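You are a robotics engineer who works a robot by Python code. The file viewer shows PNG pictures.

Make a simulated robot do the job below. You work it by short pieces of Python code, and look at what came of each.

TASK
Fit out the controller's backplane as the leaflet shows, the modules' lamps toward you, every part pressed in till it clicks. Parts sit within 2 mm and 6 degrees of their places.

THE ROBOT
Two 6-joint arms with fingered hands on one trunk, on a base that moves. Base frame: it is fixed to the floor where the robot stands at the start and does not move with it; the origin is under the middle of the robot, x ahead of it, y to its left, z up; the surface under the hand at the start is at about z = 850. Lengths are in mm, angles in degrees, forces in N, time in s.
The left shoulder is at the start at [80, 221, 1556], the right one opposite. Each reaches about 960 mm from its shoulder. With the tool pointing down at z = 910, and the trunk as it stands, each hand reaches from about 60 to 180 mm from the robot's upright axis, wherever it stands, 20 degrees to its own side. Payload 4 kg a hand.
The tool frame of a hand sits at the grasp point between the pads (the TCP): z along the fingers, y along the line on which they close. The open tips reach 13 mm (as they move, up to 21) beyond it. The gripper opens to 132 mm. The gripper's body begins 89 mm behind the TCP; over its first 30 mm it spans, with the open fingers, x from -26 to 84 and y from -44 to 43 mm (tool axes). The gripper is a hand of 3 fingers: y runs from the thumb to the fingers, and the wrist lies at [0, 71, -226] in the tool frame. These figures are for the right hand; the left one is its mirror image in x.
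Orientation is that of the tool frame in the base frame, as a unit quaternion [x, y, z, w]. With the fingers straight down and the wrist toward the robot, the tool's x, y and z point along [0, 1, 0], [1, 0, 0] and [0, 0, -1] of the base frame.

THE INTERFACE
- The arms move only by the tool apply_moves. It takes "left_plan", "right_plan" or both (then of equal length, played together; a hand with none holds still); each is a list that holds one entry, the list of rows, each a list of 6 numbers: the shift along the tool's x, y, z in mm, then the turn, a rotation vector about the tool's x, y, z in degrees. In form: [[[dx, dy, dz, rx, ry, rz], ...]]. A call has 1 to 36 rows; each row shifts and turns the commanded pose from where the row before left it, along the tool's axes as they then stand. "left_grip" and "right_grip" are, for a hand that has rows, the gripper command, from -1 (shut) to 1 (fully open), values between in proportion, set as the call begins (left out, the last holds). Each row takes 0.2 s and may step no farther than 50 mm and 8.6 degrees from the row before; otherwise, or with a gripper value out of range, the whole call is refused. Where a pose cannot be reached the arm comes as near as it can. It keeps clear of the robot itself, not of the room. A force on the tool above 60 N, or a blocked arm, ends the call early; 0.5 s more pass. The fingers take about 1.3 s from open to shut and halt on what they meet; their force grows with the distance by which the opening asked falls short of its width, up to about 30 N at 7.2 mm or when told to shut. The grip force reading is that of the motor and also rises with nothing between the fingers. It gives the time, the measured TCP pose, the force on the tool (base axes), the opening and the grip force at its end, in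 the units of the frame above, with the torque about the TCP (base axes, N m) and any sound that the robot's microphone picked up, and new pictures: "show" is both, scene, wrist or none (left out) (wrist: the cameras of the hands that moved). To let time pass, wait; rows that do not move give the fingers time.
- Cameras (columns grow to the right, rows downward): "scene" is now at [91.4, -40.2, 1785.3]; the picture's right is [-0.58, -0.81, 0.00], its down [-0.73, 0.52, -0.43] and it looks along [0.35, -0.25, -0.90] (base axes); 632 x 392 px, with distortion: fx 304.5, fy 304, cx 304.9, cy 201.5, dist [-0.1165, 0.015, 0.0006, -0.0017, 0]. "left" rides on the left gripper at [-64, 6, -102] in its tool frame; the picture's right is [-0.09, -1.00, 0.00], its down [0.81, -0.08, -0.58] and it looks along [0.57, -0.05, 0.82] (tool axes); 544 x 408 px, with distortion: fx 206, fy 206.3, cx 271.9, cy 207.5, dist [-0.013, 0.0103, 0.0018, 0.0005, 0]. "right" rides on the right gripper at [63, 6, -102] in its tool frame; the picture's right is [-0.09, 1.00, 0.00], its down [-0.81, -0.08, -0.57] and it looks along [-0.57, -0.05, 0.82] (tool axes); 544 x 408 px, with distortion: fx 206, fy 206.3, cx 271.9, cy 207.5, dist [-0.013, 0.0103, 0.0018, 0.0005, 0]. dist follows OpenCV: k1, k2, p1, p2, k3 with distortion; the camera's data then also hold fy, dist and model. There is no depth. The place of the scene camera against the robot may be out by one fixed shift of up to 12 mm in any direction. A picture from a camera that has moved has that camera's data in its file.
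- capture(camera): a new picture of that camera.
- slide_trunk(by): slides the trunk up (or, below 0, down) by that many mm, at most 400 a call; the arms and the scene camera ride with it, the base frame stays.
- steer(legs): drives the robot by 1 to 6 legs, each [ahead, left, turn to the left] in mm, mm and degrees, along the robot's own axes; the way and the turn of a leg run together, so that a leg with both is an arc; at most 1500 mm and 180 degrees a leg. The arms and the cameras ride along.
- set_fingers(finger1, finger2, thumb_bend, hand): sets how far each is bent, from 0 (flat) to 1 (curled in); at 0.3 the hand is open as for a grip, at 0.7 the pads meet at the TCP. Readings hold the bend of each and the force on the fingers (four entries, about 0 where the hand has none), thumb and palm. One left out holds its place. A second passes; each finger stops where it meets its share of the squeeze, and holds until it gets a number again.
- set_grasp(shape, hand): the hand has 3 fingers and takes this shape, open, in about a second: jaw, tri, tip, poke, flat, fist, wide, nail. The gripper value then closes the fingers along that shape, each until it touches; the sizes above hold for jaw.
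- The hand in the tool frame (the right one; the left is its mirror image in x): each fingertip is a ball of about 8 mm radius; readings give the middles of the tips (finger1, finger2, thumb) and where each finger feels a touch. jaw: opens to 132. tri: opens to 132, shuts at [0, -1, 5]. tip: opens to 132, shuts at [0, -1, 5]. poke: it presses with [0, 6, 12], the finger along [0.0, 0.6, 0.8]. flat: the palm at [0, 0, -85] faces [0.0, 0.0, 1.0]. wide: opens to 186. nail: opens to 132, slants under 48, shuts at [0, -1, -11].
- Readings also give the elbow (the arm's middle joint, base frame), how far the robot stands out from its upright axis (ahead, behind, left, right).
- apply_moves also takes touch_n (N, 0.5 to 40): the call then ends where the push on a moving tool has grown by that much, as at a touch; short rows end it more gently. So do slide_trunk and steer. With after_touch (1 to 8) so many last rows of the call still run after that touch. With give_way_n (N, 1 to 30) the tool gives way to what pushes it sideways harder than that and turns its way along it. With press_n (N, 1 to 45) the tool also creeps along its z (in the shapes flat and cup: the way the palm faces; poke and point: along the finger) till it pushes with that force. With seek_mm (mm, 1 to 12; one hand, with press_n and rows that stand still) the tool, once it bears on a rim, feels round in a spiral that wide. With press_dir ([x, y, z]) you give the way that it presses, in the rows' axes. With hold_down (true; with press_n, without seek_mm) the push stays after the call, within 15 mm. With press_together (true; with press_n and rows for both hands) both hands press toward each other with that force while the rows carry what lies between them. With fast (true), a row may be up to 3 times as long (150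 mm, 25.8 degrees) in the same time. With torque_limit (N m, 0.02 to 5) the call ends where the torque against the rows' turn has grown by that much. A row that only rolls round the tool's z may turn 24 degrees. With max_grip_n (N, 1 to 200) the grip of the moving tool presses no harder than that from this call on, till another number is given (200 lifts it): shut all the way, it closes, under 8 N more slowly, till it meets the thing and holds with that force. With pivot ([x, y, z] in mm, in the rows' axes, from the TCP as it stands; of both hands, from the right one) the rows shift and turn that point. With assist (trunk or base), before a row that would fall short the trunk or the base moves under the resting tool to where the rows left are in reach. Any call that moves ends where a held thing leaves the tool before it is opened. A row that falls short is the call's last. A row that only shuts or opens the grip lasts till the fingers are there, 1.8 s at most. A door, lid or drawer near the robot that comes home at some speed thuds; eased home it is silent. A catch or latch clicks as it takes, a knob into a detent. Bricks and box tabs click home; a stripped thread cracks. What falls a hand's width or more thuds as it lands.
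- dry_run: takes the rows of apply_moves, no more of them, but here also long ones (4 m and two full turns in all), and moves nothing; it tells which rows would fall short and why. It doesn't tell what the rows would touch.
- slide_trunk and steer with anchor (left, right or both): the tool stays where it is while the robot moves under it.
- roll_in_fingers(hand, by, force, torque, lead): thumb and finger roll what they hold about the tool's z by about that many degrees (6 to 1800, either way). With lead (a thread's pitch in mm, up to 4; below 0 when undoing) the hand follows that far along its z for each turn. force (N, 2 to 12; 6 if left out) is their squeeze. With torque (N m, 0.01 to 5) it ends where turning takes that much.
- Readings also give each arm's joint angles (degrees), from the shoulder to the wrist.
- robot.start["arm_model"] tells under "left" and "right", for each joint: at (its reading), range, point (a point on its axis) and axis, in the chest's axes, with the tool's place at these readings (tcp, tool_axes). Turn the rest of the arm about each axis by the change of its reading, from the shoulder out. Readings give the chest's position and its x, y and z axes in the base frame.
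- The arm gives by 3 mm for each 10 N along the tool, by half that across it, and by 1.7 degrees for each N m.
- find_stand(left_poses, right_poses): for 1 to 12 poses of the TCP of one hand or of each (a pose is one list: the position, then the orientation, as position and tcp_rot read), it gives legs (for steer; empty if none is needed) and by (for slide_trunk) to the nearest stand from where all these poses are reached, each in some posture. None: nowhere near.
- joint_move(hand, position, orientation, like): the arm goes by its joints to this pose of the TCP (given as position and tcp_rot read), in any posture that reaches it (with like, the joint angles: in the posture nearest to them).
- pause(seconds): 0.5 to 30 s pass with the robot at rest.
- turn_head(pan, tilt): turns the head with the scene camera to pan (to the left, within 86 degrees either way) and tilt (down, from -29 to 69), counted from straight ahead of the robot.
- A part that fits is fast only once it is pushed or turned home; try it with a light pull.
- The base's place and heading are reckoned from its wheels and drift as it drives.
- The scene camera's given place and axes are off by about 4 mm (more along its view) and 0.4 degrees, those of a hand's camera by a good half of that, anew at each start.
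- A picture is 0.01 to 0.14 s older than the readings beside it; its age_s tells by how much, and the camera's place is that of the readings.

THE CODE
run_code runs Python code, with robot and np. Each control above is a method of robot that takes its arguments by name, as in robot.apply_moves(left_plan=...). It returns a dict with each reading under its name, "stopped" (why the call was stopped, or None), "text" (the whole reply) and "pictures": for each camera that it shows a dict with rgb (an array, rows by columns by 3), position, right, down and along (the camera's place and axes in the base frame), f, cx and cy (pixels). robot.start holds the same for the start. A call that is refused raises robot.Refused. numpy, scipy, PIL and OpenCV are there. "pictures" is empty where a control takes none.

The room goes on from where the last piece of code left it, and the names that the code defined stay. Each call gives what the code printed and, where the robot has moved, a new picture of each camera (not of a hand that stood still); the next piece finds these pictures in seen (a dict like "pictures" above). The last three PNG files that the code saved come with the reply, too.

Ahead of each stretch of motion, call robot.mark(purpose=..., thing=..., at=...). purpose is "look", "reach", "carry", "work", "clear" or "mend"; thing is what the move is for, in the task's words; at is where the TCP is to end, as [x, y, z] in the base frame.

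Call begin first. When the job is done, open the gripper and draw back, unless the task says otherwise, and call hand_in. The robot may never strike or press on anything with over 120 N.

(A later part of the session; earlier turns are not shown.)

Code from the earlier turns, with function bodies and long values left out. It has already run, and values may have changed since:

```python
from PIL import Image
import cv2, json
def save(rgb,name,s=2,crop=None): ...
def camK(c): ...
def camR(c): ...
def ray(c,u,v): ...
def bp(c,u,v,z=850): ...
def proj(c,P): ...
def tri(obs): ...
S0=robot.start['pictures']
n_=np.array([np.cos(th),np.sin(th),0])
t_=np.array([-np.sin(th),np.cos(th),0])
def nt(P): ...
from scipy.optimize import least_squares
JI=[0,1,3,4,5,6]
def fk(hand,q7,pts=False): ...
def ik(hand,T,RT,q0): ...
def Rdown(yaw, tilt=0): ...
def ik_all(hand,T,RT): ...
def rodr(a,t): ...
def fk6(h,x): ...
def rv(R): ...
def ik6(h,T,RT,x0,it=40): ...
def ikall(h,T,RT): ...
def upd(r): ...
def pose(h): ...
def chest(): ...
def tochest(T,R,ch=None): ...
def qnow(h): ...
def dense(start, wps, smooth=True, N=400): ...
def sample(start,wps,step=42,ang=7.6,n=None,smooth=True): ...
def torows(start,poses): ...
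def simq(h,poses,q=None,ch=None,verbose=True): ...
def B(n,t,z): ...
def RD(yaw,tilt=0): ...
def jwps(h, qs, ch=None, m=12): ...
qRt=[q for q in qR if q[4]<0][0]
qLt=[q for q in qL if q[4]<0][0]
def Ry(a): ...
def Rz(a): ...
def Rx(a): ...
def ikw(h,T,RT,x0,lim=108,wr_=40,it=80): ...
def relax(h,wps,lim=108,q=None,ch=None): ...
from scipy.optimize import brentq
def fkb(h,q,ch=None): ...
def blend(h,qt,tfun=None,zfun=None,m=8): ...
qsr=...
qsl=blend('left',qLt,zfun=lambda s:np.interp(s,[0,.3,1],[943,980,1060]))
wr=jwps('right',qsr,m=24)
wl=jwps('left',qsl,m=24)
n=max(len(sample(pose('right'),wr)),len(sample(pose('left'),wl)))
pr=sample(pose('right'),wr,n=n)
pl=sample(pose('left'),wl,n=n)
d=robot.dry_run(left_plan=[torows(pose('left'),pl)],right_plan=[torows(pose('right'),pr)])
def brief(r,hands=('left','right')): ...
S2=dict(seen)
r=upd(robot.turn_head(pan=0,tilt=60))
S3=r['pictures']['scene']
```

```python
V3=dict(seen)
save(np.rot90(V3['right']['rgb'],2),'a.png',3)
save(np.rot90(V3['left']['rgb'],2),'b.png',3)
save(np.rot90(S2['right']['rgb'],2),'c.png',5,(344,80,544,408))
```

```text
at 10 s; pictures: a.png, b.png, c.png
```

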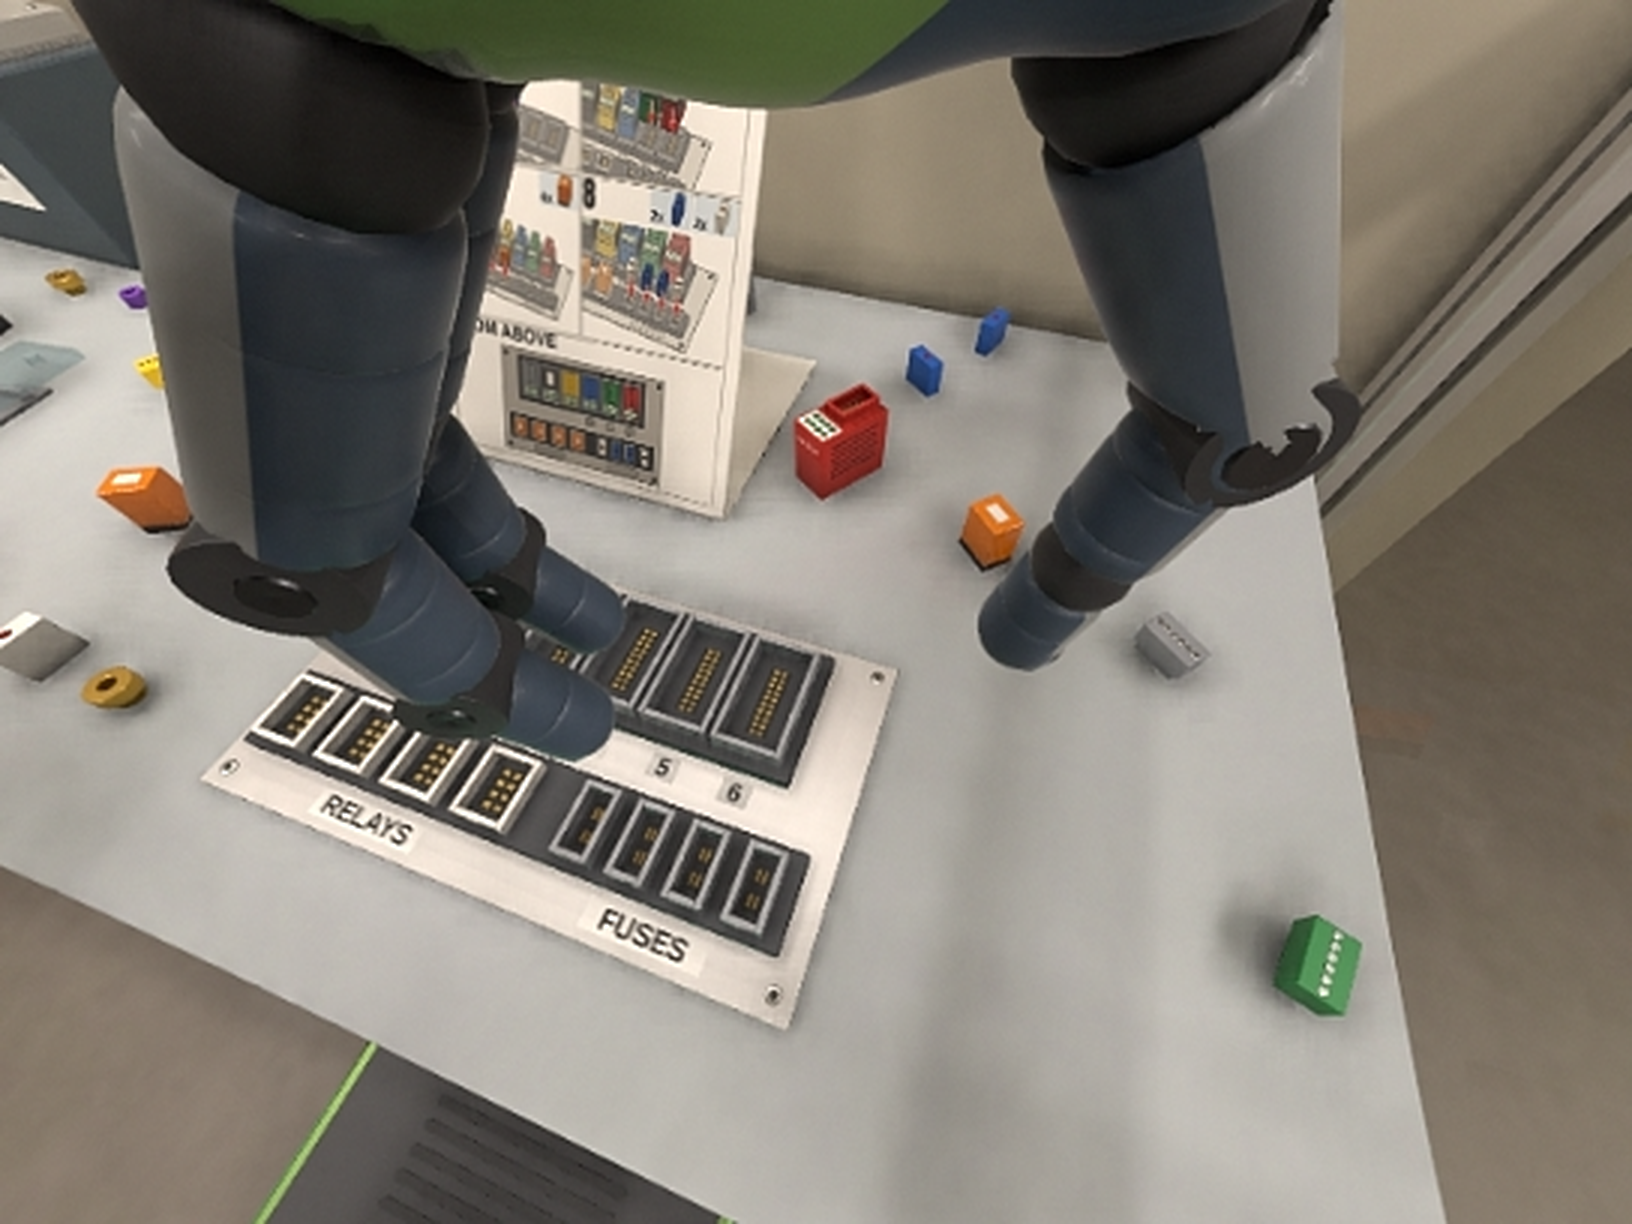

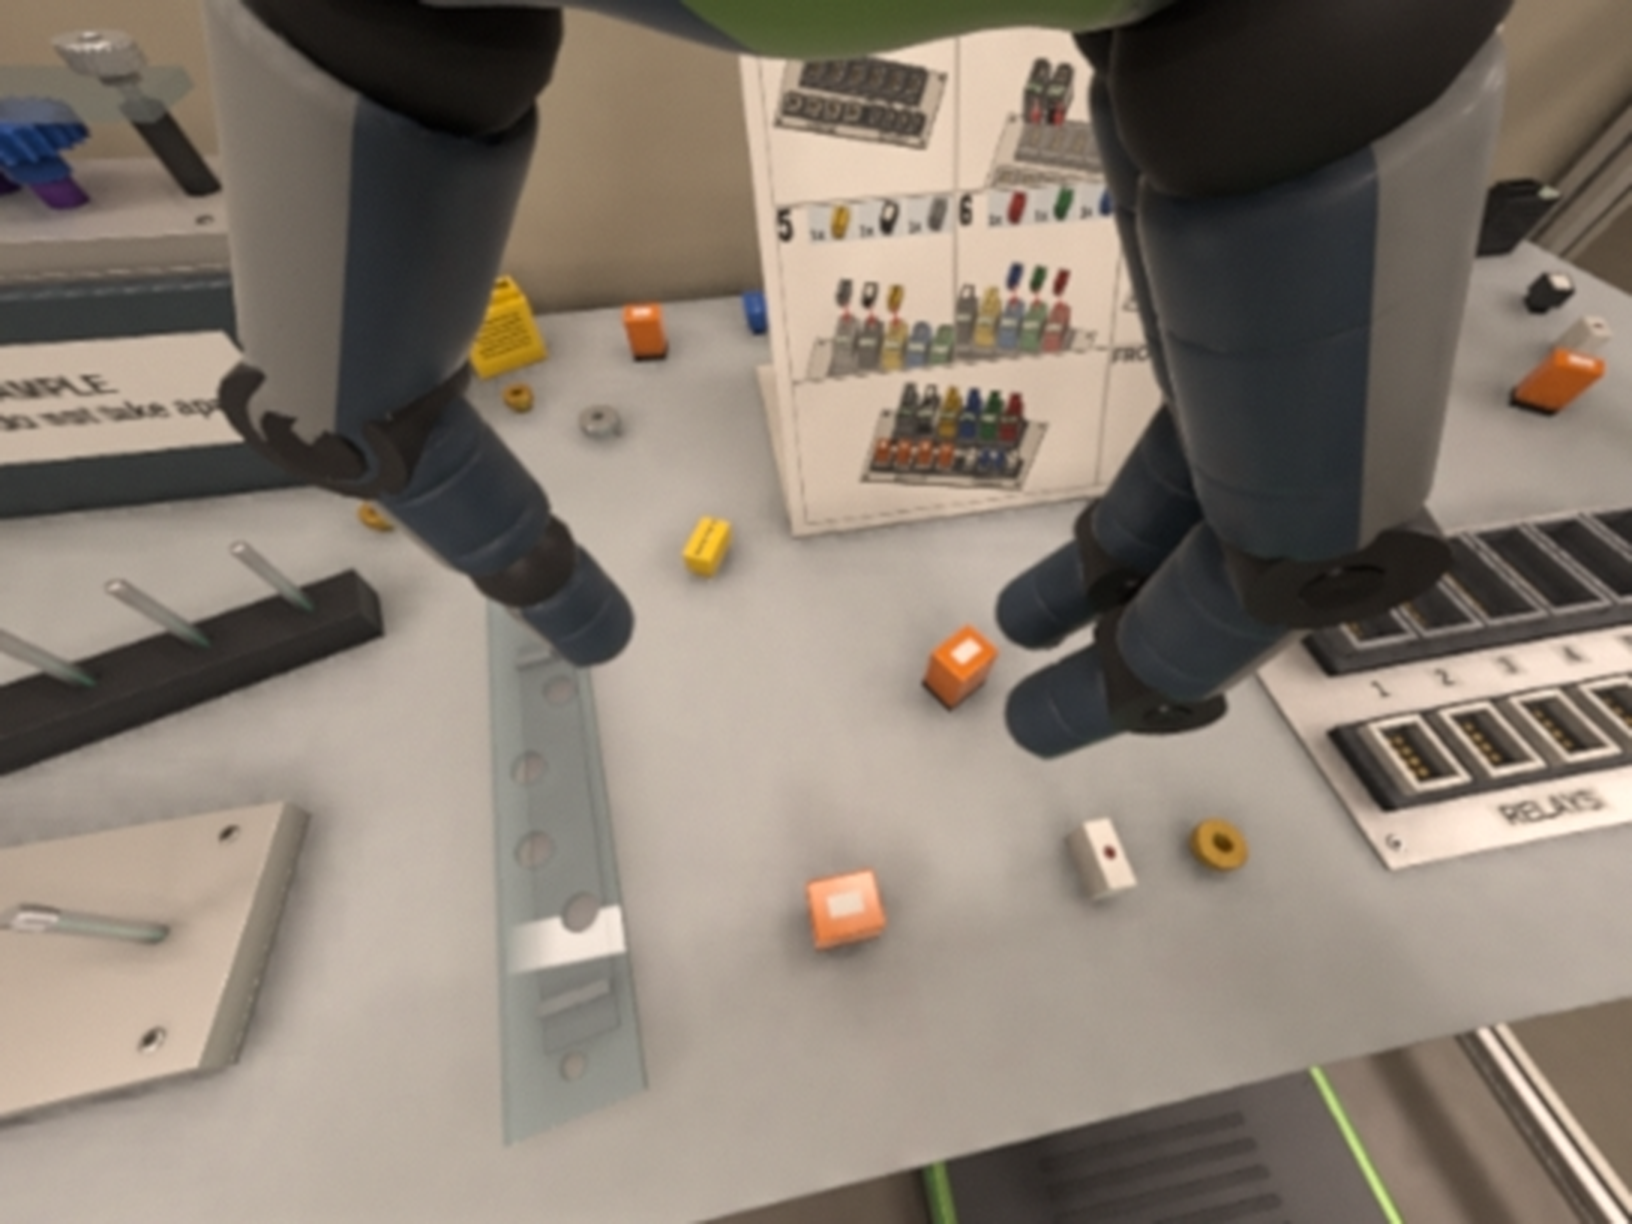

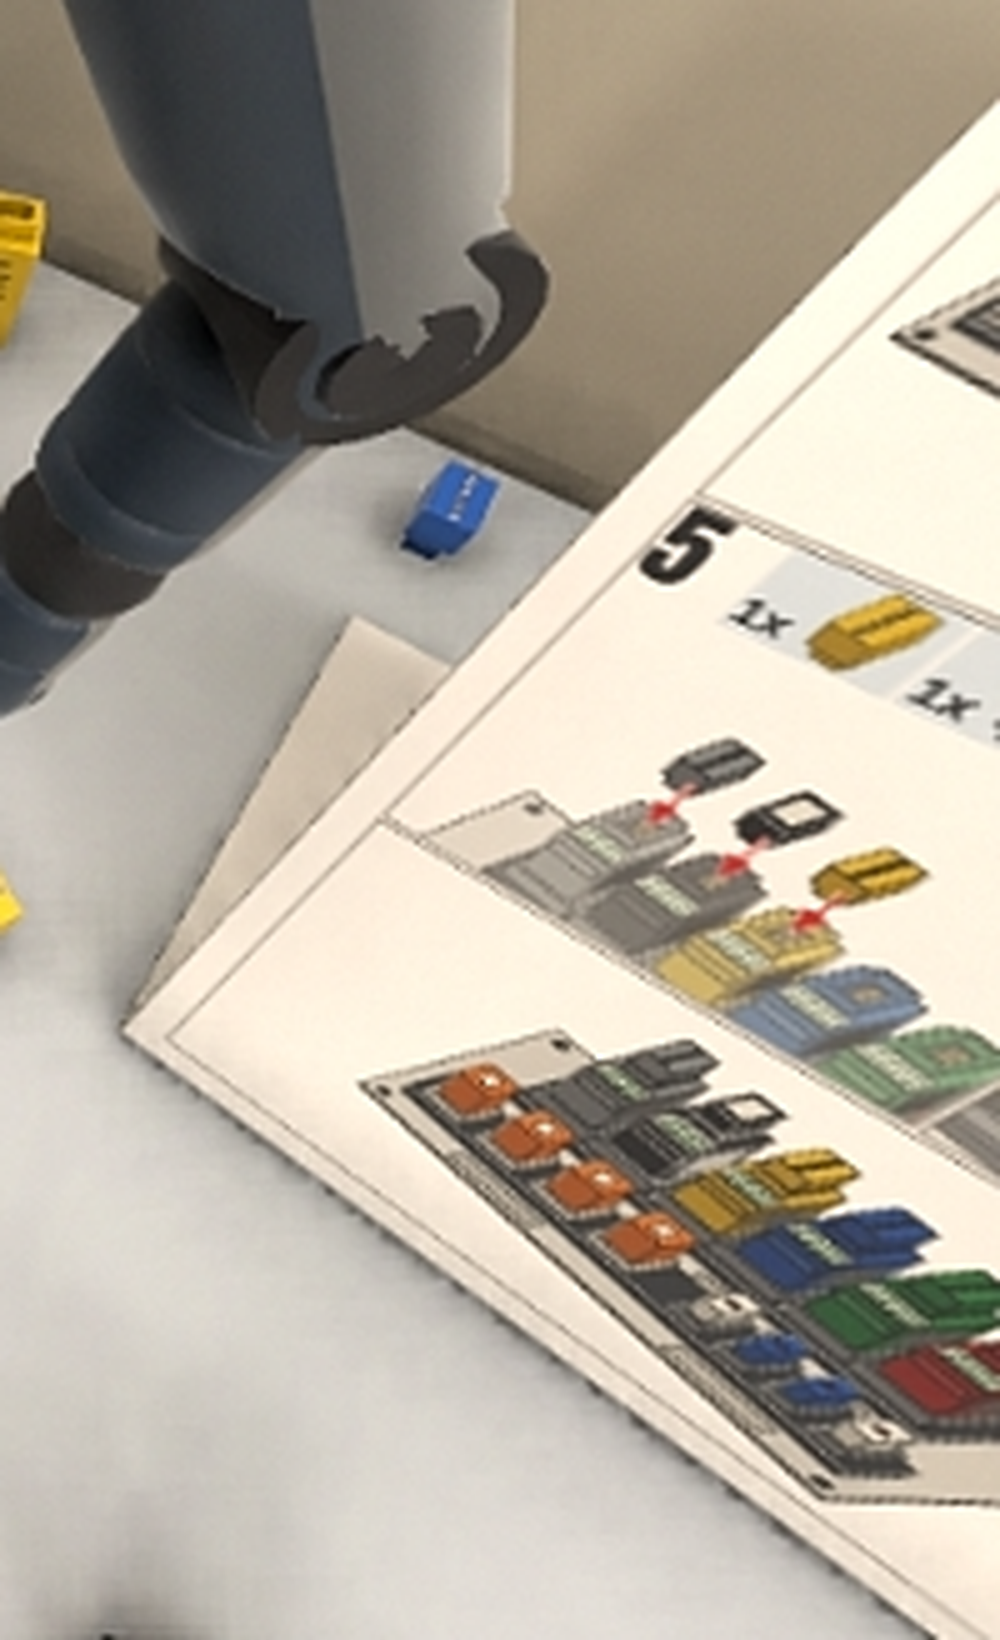

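```python
def ortho(c,nr,tr,z,res=1.0,frame=None):
    N=np.arange(nr[1],nr[0],-res);T=np.arange(tr[1],tr[0],-res)
    NN,TT=np.meshgrid(N,T,indexing='ij')
    P=NN[...,None]*n_+TT[...,None]*t_+np.array([0,0,z])
    Pf=P.reshape(-1,3);Q=(Pf-np.array(c['position']))@camR(c).T
    uv=proj(c,Pf);bad=(Q[:,2]<10)|(np.hypot(Q[:,0],Q[:,1])>2*Q[:,2]);uv[bad]=-10
    uv=uv.reshape(*NN.shape,2).astype(np.float32)
    return cv2.remap(np.asarray(c['rgb']).astype(np.uint8),uv[...,0],uv[...,1],cv2.INTER_CUBIC)
def grid(img,nr,tr,res,step=100,col=(255,0,255)):
    img=img.copy()
    for a in np.arange(np.ceil(nr[0]/step)*step,nr[1],step):
        y=int(round((nr[1]-a)/res));cv2.line(img,(0,y),(12,y),col,1);cv2.putText(img,str(int(a)),(13,y+4),0,0.4,col,1)
    for a in np.arange(np.ceil(tr[0]/step)*step,tr[1],step):
        x=int(round((tr[1]-a)/res));cv2.line(img,(x,0),(x,12),col,1);cv2.putText(img,str(int(a)),(x-12,24),0,0.4,col,1)
    return img
nr=(150,860);tr=(-1060,680)
Image.fromarray(np.vstack([grid(ortho(c,nr,tr,860,1.1),nr,tr,1.1) for c in (S3,S0['scene'])])).save('a.png')
Image.fromarray(np.vstack([grid(ortho(c,nr,tr,860,1.1),nr,tr,1.1) for c in (S0['right'],S2['right'])])).save('b.png')
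Image.fromarray(np.vstack([grid(ortho(c,nr,tr,860,1.1),nr,tr,1.1) for c in (V3['right'],S2['left'])])).save('c.png')
```

```text
at 10 s; pictures: a.png, b.png, c.png
```

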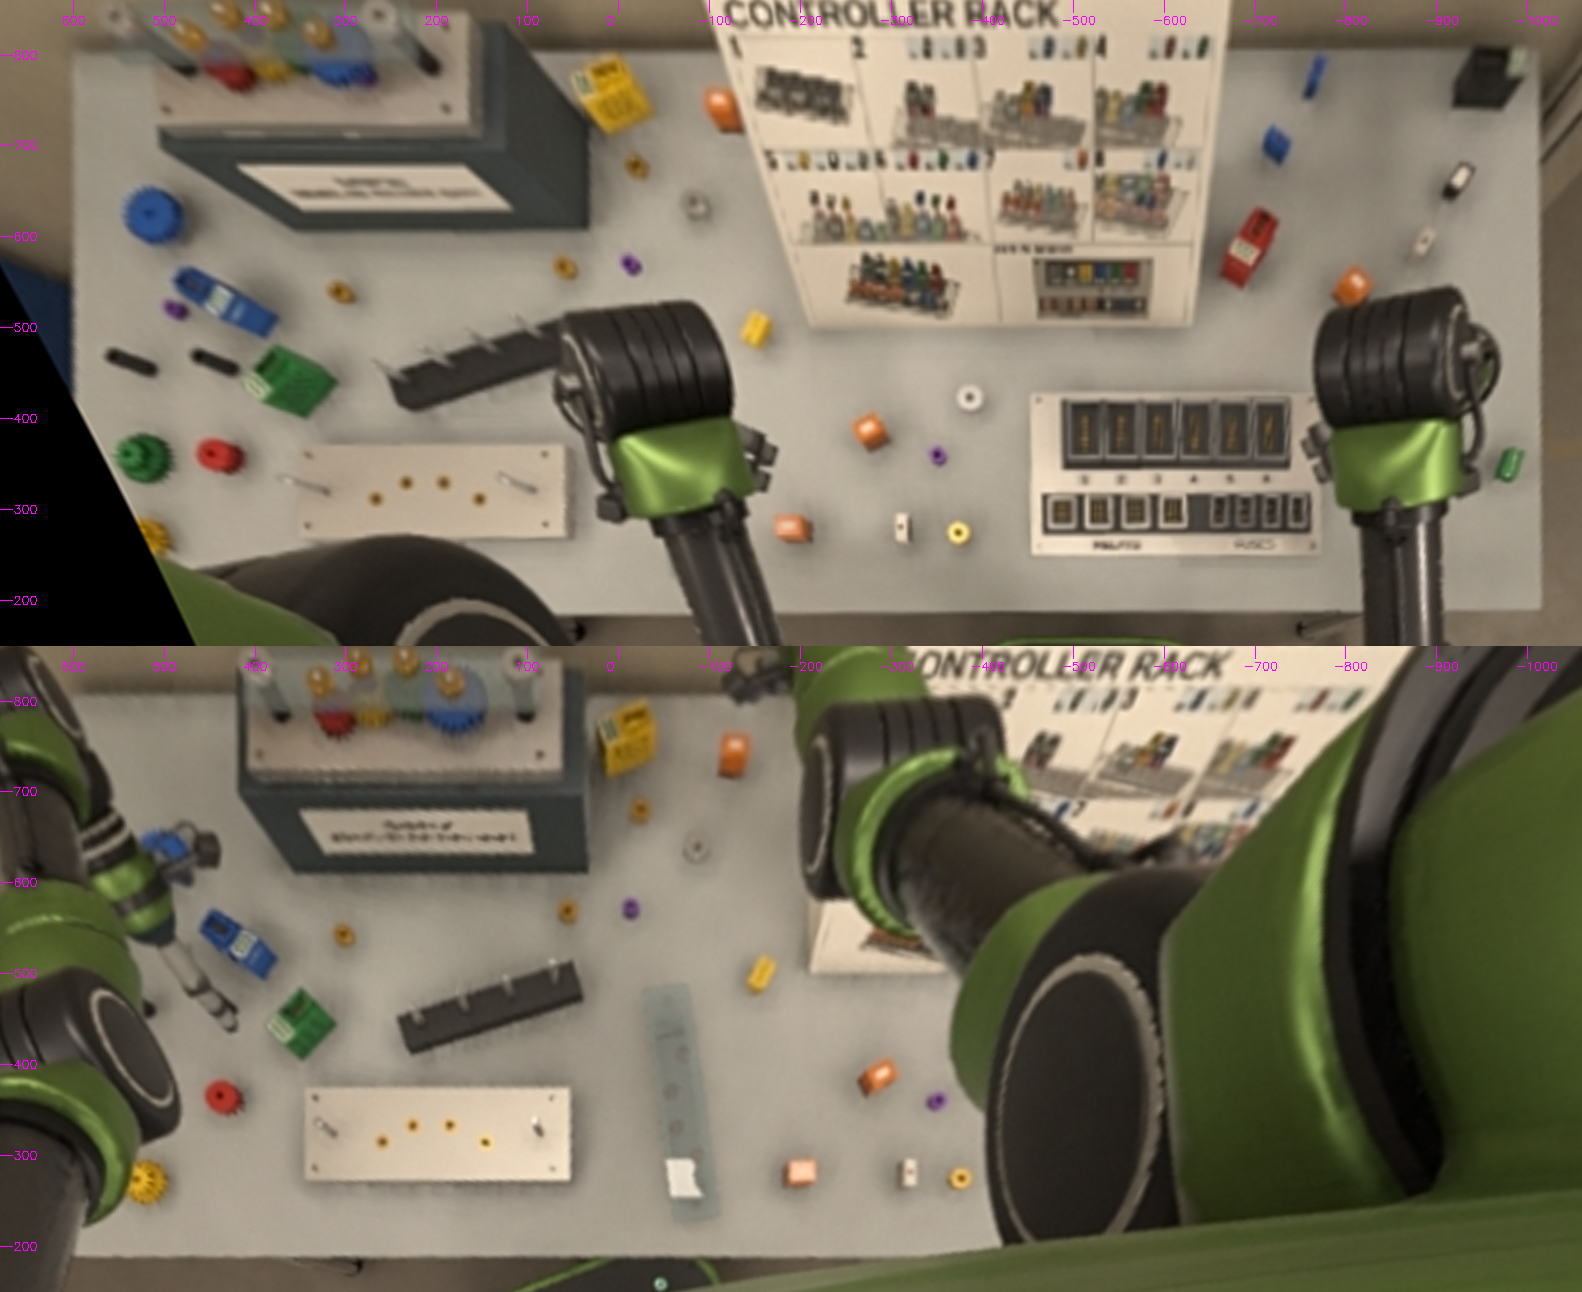

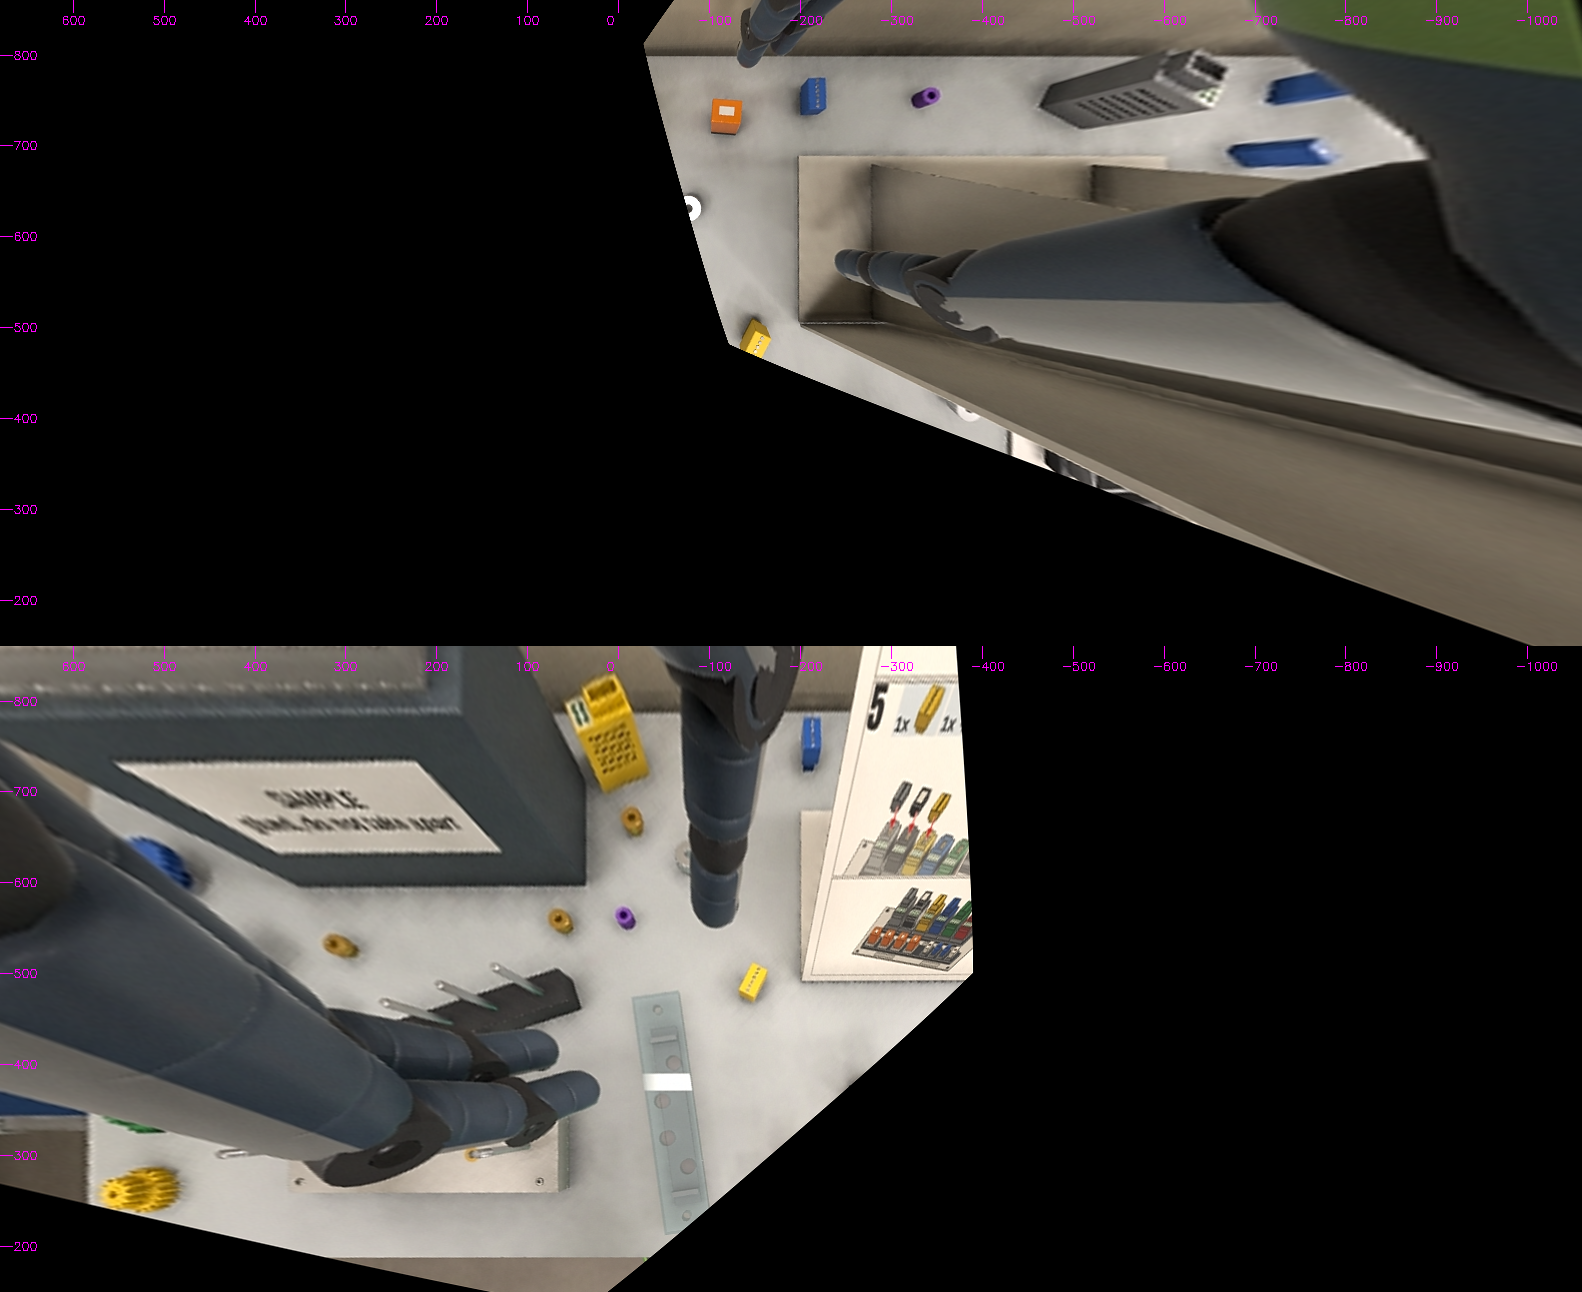

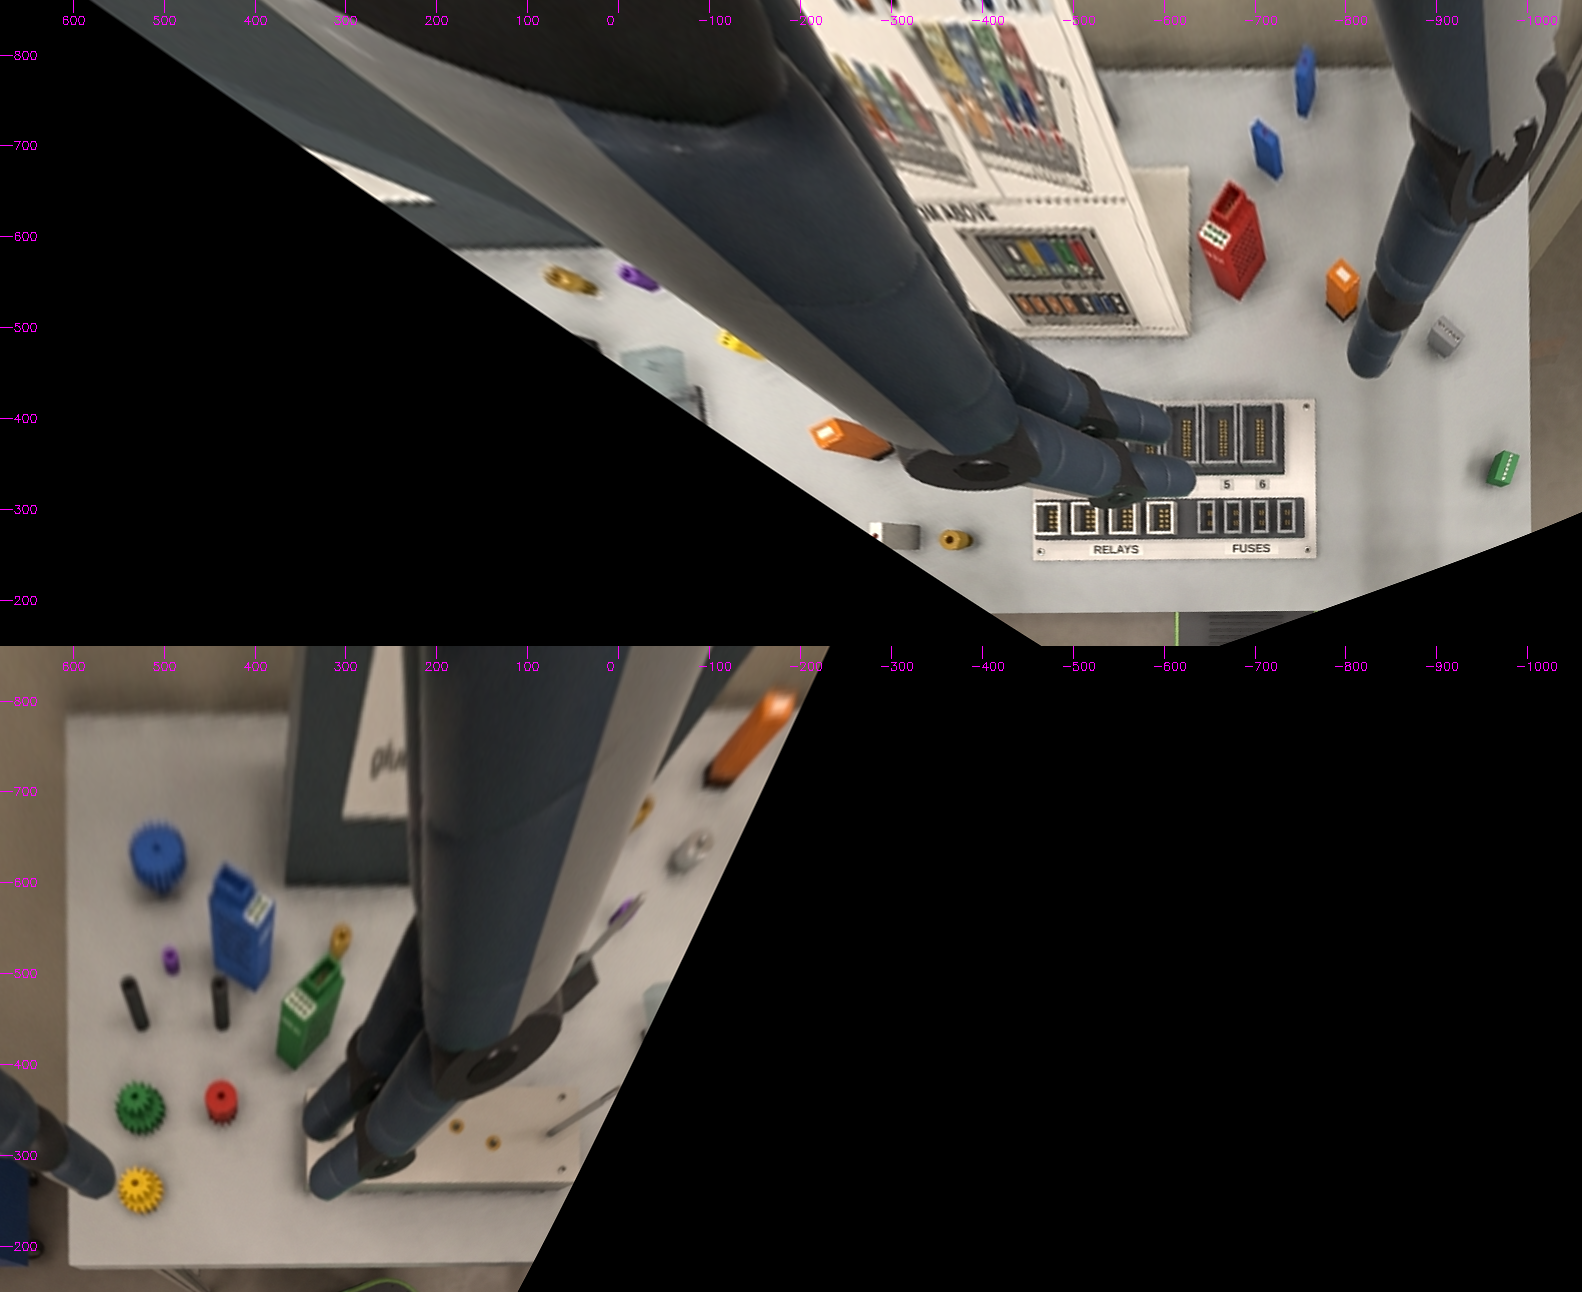

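```python
def zoom(c,box,s=8,pts=None,lines=None,tick=10,rot=False):
    x0,y0,x1,y1=[int(v) for v in box];rgb=np.asarray(c['rgb']).astype(np.uint8)
    M=np.array([[s,0,(0.5-x0)*s-0.5],[0,s,(0.5-y0)*s-0.5]])
    im=cv2.warpAffine(rgb,M,(int((x1-x0)*s),int((y1-y0)*s)),flags=cv2.INTER_CUBIC)
    f=lambda u,v:(int(round(((u+0.5-x0)*s-0.5)*16)),int(round(((v+0.5-y0)*s-0.5)*16)))
    if lines is not None:
        for L in lines:
            a,b=L[0],L[1];col=L[2] if len(L)>2 else (255,0,255)
            if np.abs(np.r_[a,b]).max()<3000: cv2.line(im,f(*a),f(*b),col,1,cv2.LINE_AA,4)
    if pts is not None:
        for p in pts:
            if np.abs(p).max()<3000: cv2.circle(im,f(*p),40,(0,255,255),1,cv2.LINE_AA,4)
    if tick:
        for u in range(int(np.ceil(x0/tick)*tick),x1,tick):
            x=f(u,0)[0]//16;cv2.line(im,(x,0),(x,8),(255,0,0),1);cv2.putText(im,str(u),(x-12,20),0,0.38,(255,0,0),1)
        for v in range(int(np.ceil(y0/tick)*tick),y1,tick):
            y=f(0,v)[1]//16;cv2.line(im,(0,y),(8,y),(255,0,0),1);cv2.putText(im,str(v),(9,y+4),0,0.38,(255,0,0),1)
    return im[::-1,::-1].copy() if rot else im
def show(ims,name,cols=None):
    if not isinstance(ims,list): ims=[ims]
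    cols=cols or len(ims);rows=[]
    for i in range(0,len(ims),cols):
        rr=ims[i:i+cols];H=max(a.shape[0] for a in rr)
        rows.append(np.hstack([np.pad(a,((0,H-a.shape[0]),(0,4),(0,0))) for a in rr]))
    W=max(a.shape[1] for a in rows)
    Image.fromarray(np.vstack([np.pad(a,((0,4),(0,W-a.shape[1]),(0,0))) for a in rows])).save(name)
show([zoom(S0['left'],(340,20,450,155),7),zoom(S0['left'],(180,75,290,180),7)],'a.png')
show([zoom(S0['right'],(320,80,390,145),8),zoom(S0['right'],(0,15,75,95),7),zoom(S0['right'],(305,188,355,230),10),zoom(S0['right'],(235,312,285,372),9)],'b.png',2)
show([zoom(V3['right'],(235,55,485,215),6)],'c.png')
```

```text
at 10 s; pictures: a.png, b.png, c.png
```

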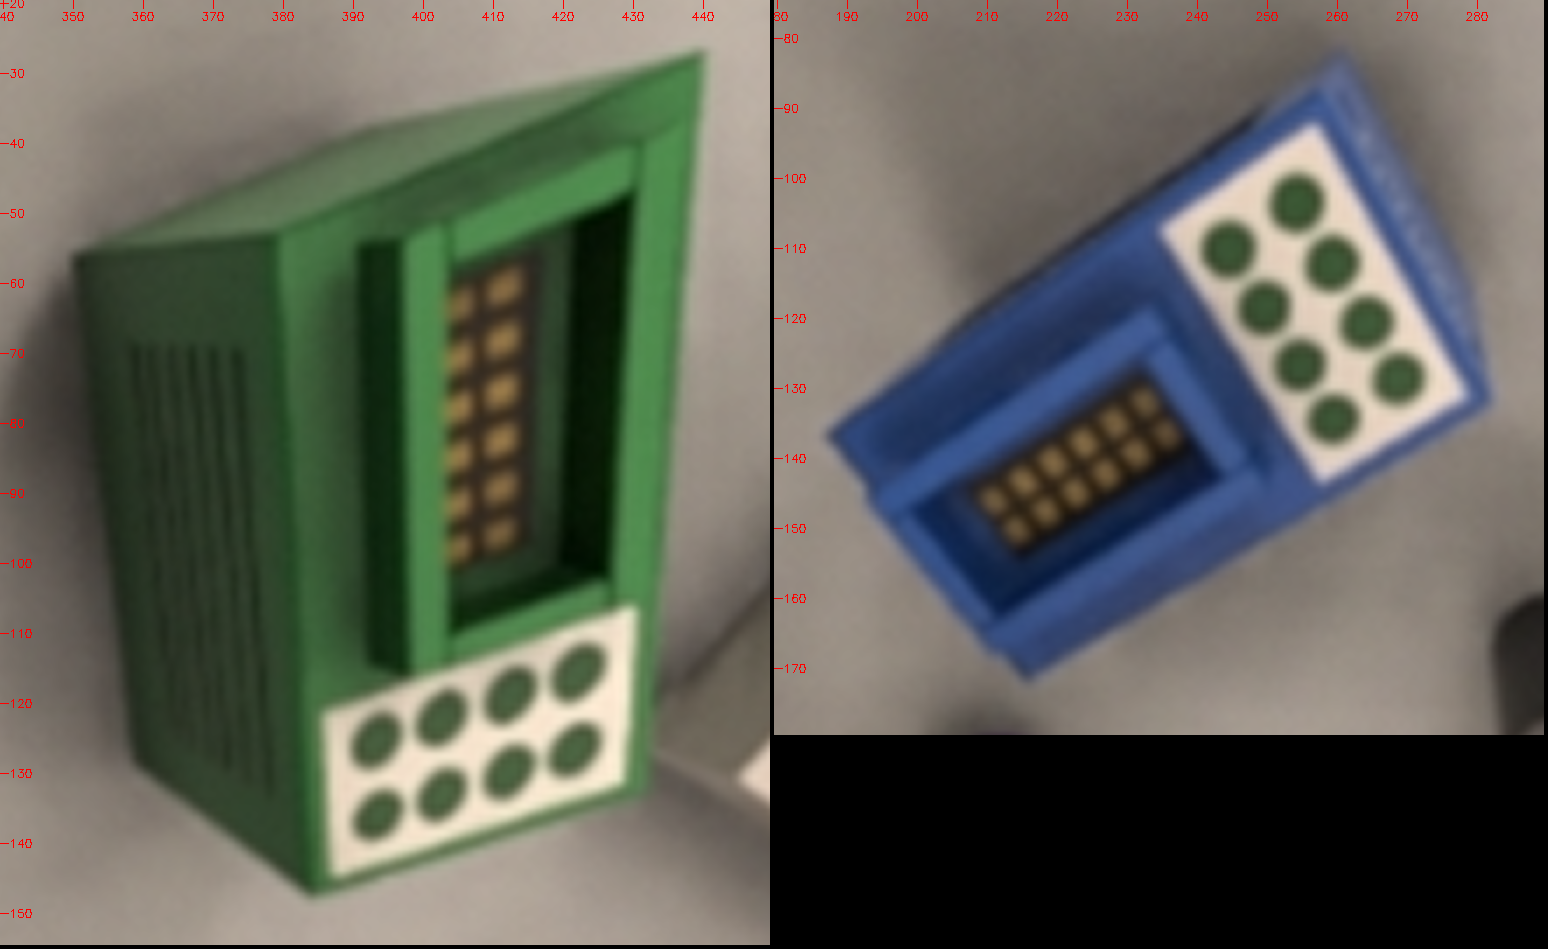

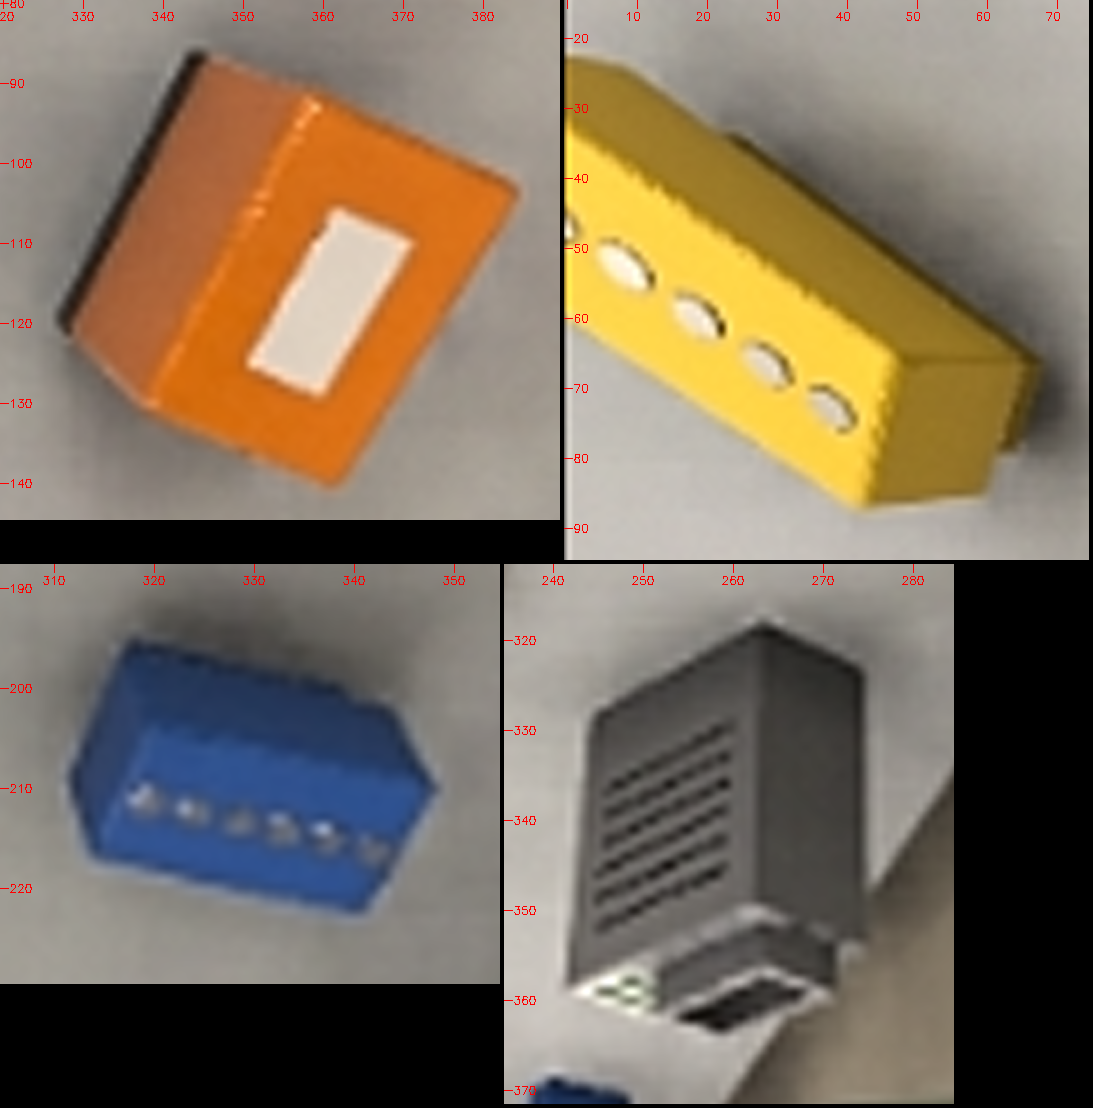

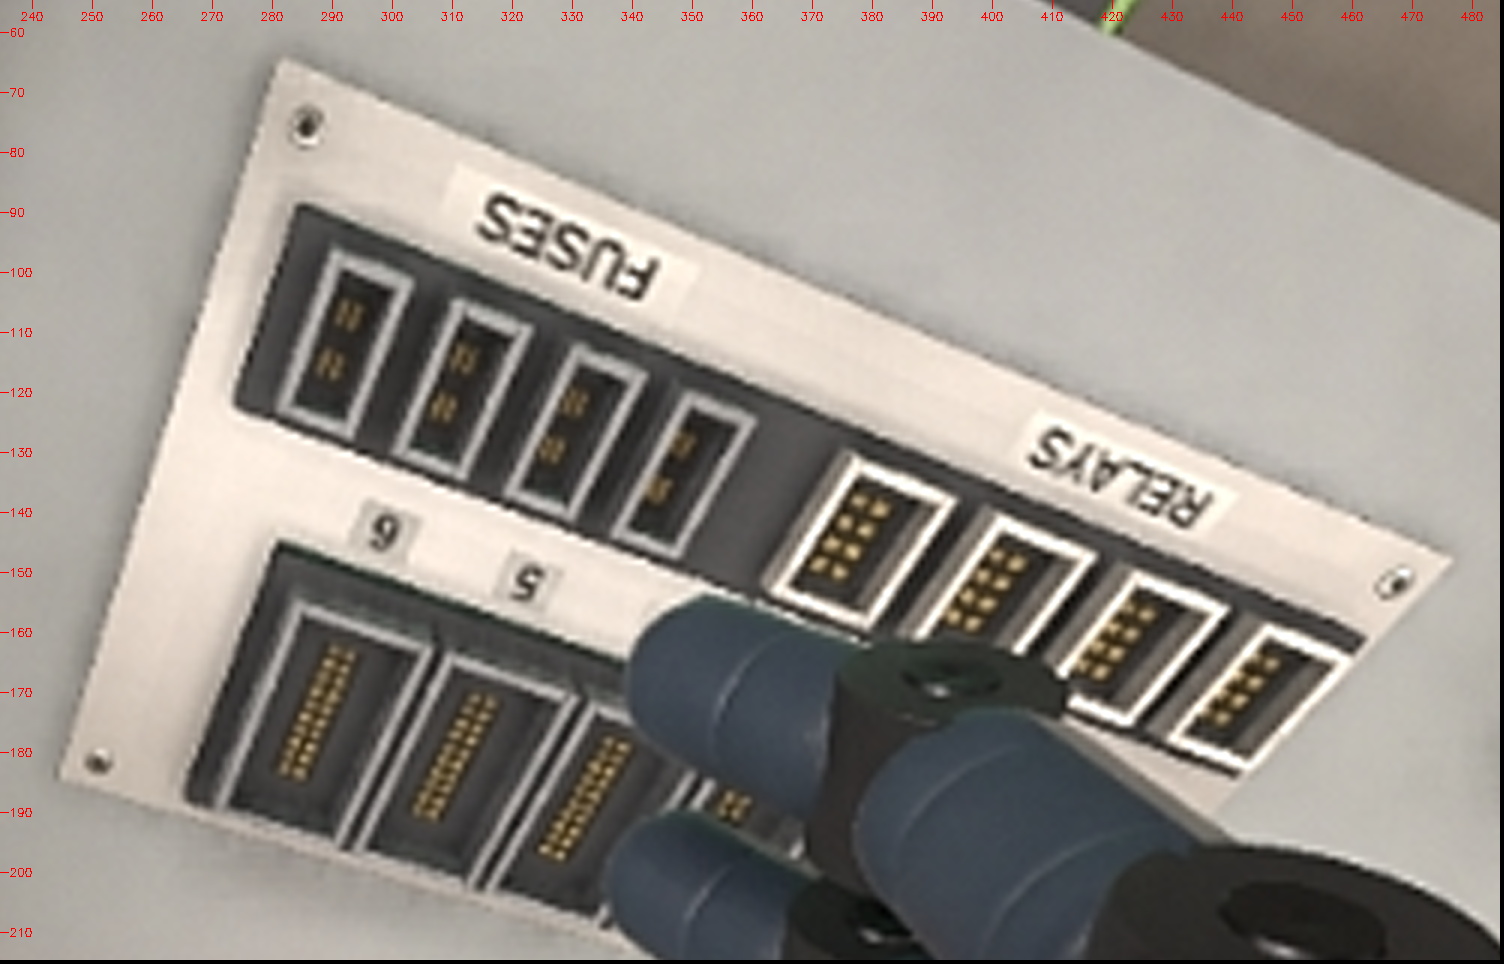

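```python
def NT2B(p): p=np.asarray(p,float);return p[...,0:1]*n_+p[...,1:2]*t_+p[...,2:3]*np.array([0,0,1.])
def rot2(yaw): return Rz(yaw)
def boxpt(p,k,z0=850):
    n,t,yaw,L,W,H=p[:6]
    return NT2B(np.array([n,t,z0])+Rz(yaw)@np.array([k[0]*L/2,k[1]*W/2,k[2]*H]))
def fitbox(obs,p0,fix=(),z0=850):
    p0=np.array(p0,float);fr=[i for i in range(6) if i not in fix]
    def f(x):
        p=p0.copy();p[fr]=x
        return np.concatenate([proj(c,boxpt(p,k,z0))[0]-uv for c,k,uv in obs])
    s=least_squares(f,p0[fr]);p=p0.copy();p[fr]=s.x;print('fit',p,'res',np.round(s.fun,1));return p
c=S0['left']
for uv,z in [((350,56),850),((358.5,129),850),((391,37.5),850),((379,53),915),((440.5,26.5),915),((432.5,133.5),915),((384,148),915)]: print(nt(bp(c,*uv,z)))
c=S0['right']
for uv,z in [((344,86),850),((326.5,120.5),850),((358.5,91),886),((384.7,103),886),((361.8,141),886),((338,130.5),886)]: print('relay',nt(bp(c,*uv,z)))
for uv,z in [((263.3,318),850),((244,328),850),((274.5,323),850),((241.5,358.5),915),((262.3,349.5),915),((275,354),915)]: print('grey',nt(bp(c,*uv,z)))
```

```text
[458.3 336.8 850. ]
[417.1 375.9 850. ]
[438.7 314.9 850. ]
[463.4 339.7 915. ]
[444.8 319.6 915. ]
[406.2 354.8 915. ]
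[426.  374.8 915. ]
relay [ 717.5 -101.7  850. ]
relay [ 714.9 -130.4  850. ]
relay [ 717.1 -101.9  886. ]
relay [ 738.5 -103.5  886. ]
relay [ 736.7 -131.6  886. ]
relay [ 715.5 -129.6  886. ]
grey [ 747.5 -481.4  850. ]
grey [ 720.6 -529.4  850. ]
grey [ 772.8 -493.6  850. ]
grey [ 715.6 -488.1  915. ]
grey [ 739.1 -445.9  915. ]
grey [ 762.1 -456.3  915. ]
at 10 s; pictures: none, as the robot has not moved
```

```python
c=S0['left']
# green: +L end = header end (away from lamps), yaw = direction lamps->header in the table frame
g=fitbox([(c,(1,1,0),(350,56)),(c,(-1,1,0),(358.5,129)),(c,(1,-1,0),(391,37.5)),(c,(1,1,1),(379,53)),(c,(1,-1,1),(440.5,26.5)),(c,(-1,-1,1),(432.5,133.5)),(c,(-1,1,1),(384,148))],[430,345,-43,56,28,60])
for z in (g[5]+850+6,g[5]+850+8,g[5]+850+10):
    print(z,[ (Rz(-g[2])@(nt(bp(c,*uv,z))-[g[0],g[1],0]))[:2] for uv in [(397,53.5),(438,36.5),(433,105),(398,116),(404,58.5),(430,46.5),(426.5,102),(404,110.5)]])
print('hdr base',[ (Rz(-g[2])@(nt(bp(c,*uv,850+g[5]))-[g[0],g[1],0]))[:2] for uv in [(390.5,54),(392,114.5)]])
print('lamp',[ (Rz(-g[2])@(nt(bp(c,*uv,850+g[5]))-[g[0],g[1],0]))[:2] for uv in [(385.3,121.3),(430.6,106),(429,131),(386.7,145)]])
c=S0['right']
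rl=fitbox([(c,(1,-1,0),(344,86)),(c,(-1,-1,0),(326.5,120.5)),(c,(1,-1,1),(358.5,91)),(c,(1,1,1),(384.7,103)),(c,(-1,1,1),(361.8,141)),(c,(-1,-1,1),(338,130.5))],[727,-116,85,28,-22,36])
gm=fitbox([(c,(1,1,0),(263.3,318)),(c,(-1,1,0),(244,328)),(c,(1,-1,0),(274.5,323)),(c,(-1,1,1),(241.5,358.5)),(c,(1,1,1),(262.3,349.5)),(c,(1,-1,1),(275,354))],[745,-510,60,g[3],g[4],g[5]],fix=(3,4,5))
for z in (870,875,880): print('blue plug top',z,[nt(bp(c,*uv,z))[:2] for uv in [(319.5,203.5),(348.5,210),(341.3,222.5),(314,217)]])
for z in (856,858,860): print('blue plug bottom',z,[nt(bp(c,*uv,z))[:2] for uv in [(317.7,195),(343.5,202),(311.3,209)]])
for z in (870,875,880): print('yel top',z,[nt(bp(c,*uv,z))[:2] for uv in [(47,65.5),(43,87)]])
for z in (856,858,860): print('yel bottom',z,[nt(bp(c,*uv,z))[:2] for uv in [(65.5,66),(60,85),(7,23.5)]])
```

```text
fit [427.8 345.3 -42.9  56.9  30.2  52.3] res [-0.7 -0.2  0.1 -0.3  0.5  0.1 -0.  -0.   0.1  0.1 -0.6 -0.4  0.6  0.5]
908.3242994609627 [array([25.6,  8.7]), array([ 25.5, -10.6]), array([ -7.8, -10.8]), array([-7. ,  8.7]), array([22. ,  5.2]), array([22.6, -7.2]), array([-4.7, -7.2]), array([-5. ,  5.2])]
910.3242994609627 [array([25.9,  9.6]), array([25.8, -9.4]), array([-7. , -9.6]), array([-6.2,  9.6]), array([22.4,  6.2]), array([23., -6.]), array([-4., -6.]), array([-4.3,  6.2])]
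912.3242994609627 [array([26.2, 10.5]), array([26.1, -8.1]), array([-6.2, -8.4]), array([-5.5, 10.6]), array([22.7,  7.2]), array([23.3, -4.9]), array([-3.2, -4.8]), array([-3.5,  7.2])]
hdr base [array([25.8,  9.2]), array([-7.1,  9.4])]
lamp [array([-9.9, 13.6]), array([-10.2, -13.2]), array([-26.3, -13.2]), array([-26.4,  13.6])]
fit [ 727.1 -116.7   85.8   28.2  -21.5   35.6] res [-0.2  0.2  0.6 -0.3  0.2 -0.1  0.2  0.  -0.1 -0.2 -0.6  0.4]
fit [ 747.2 -511.1   62.9   56.9   30.2   52.3] res [-0.1 -0.7  0.1  0.   0.5 -0.2 -0.7  0.8 -0.2 -0.1  0.4  0.5]
blue plug top 870 [array([ 735.9, -203.7]), array([ 768.5, -202.9]), array([ 768.9, -220.4]), array([ 737.2, -221.6])]
blue plug top 875 [array([ 733.6, -200.9]), array([ 765.3, -200.1]), array([ 765.8, -217. ]), array([ 734.9, -218.2])]
blue plug top 880 [array([ 731.3, -198. ]), array([ 762.1, -197.2]), array([ 762.6, -213.7]), array([ 732.6, -214.8])]
blue plug bottom 856 [array([ 735.9, -202.1]), array([ 766.9, -202.6]), array([ 736.3, -221.2])]
blue plug bottom 858 [array([ 735., -201.]), array([ 765.7, -201.5]), array([ 735.4, -220. ])]
blue plug bottom 860 [array([ 734.2, -200. ]), array([ 764.5, -200.5]), array([ 734.6, -218.8])]
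yel top 870 [array([ 505.2, -148.3]), array([ 497.9, -163.8])]
yel top 875 [array([ 509.5, -147. ]), array([ 502.4, -162.1])]
yel top 880 [array([ 513.8, -145.7]), array([ 506.9, -160.4])]
yel bottom 856 [array([ 506. , -148.2]), array([ 498.3, -163.3]), array([ 476.8, -133.4])]
yel bottom 858 [array([ 507.6, -147.7]), array([ 499.9, -162.7]), array([ 478.7, -133.1])]
yel bottom 860 [array([ 509.2, -147.3]), array([ 501.6, -162. ]), array([ 480.6, -132.8])]
at 10 s; pictures: none, as the robot has not moved
```

```python
show([zoom(S3,(340,0,632,392),3,tick=20),zoom(S3,(400,148,450,205),12)],'a.png')
show([zoom(S2['left'],(150,200,470,408),4,tick=20)],'b.png')
show([zoom(V3['right'],(0,130,330,408),4,tick=20)],'c.png')
```

```text
at 10 s; pictures: a.png, b.png, c.png
```

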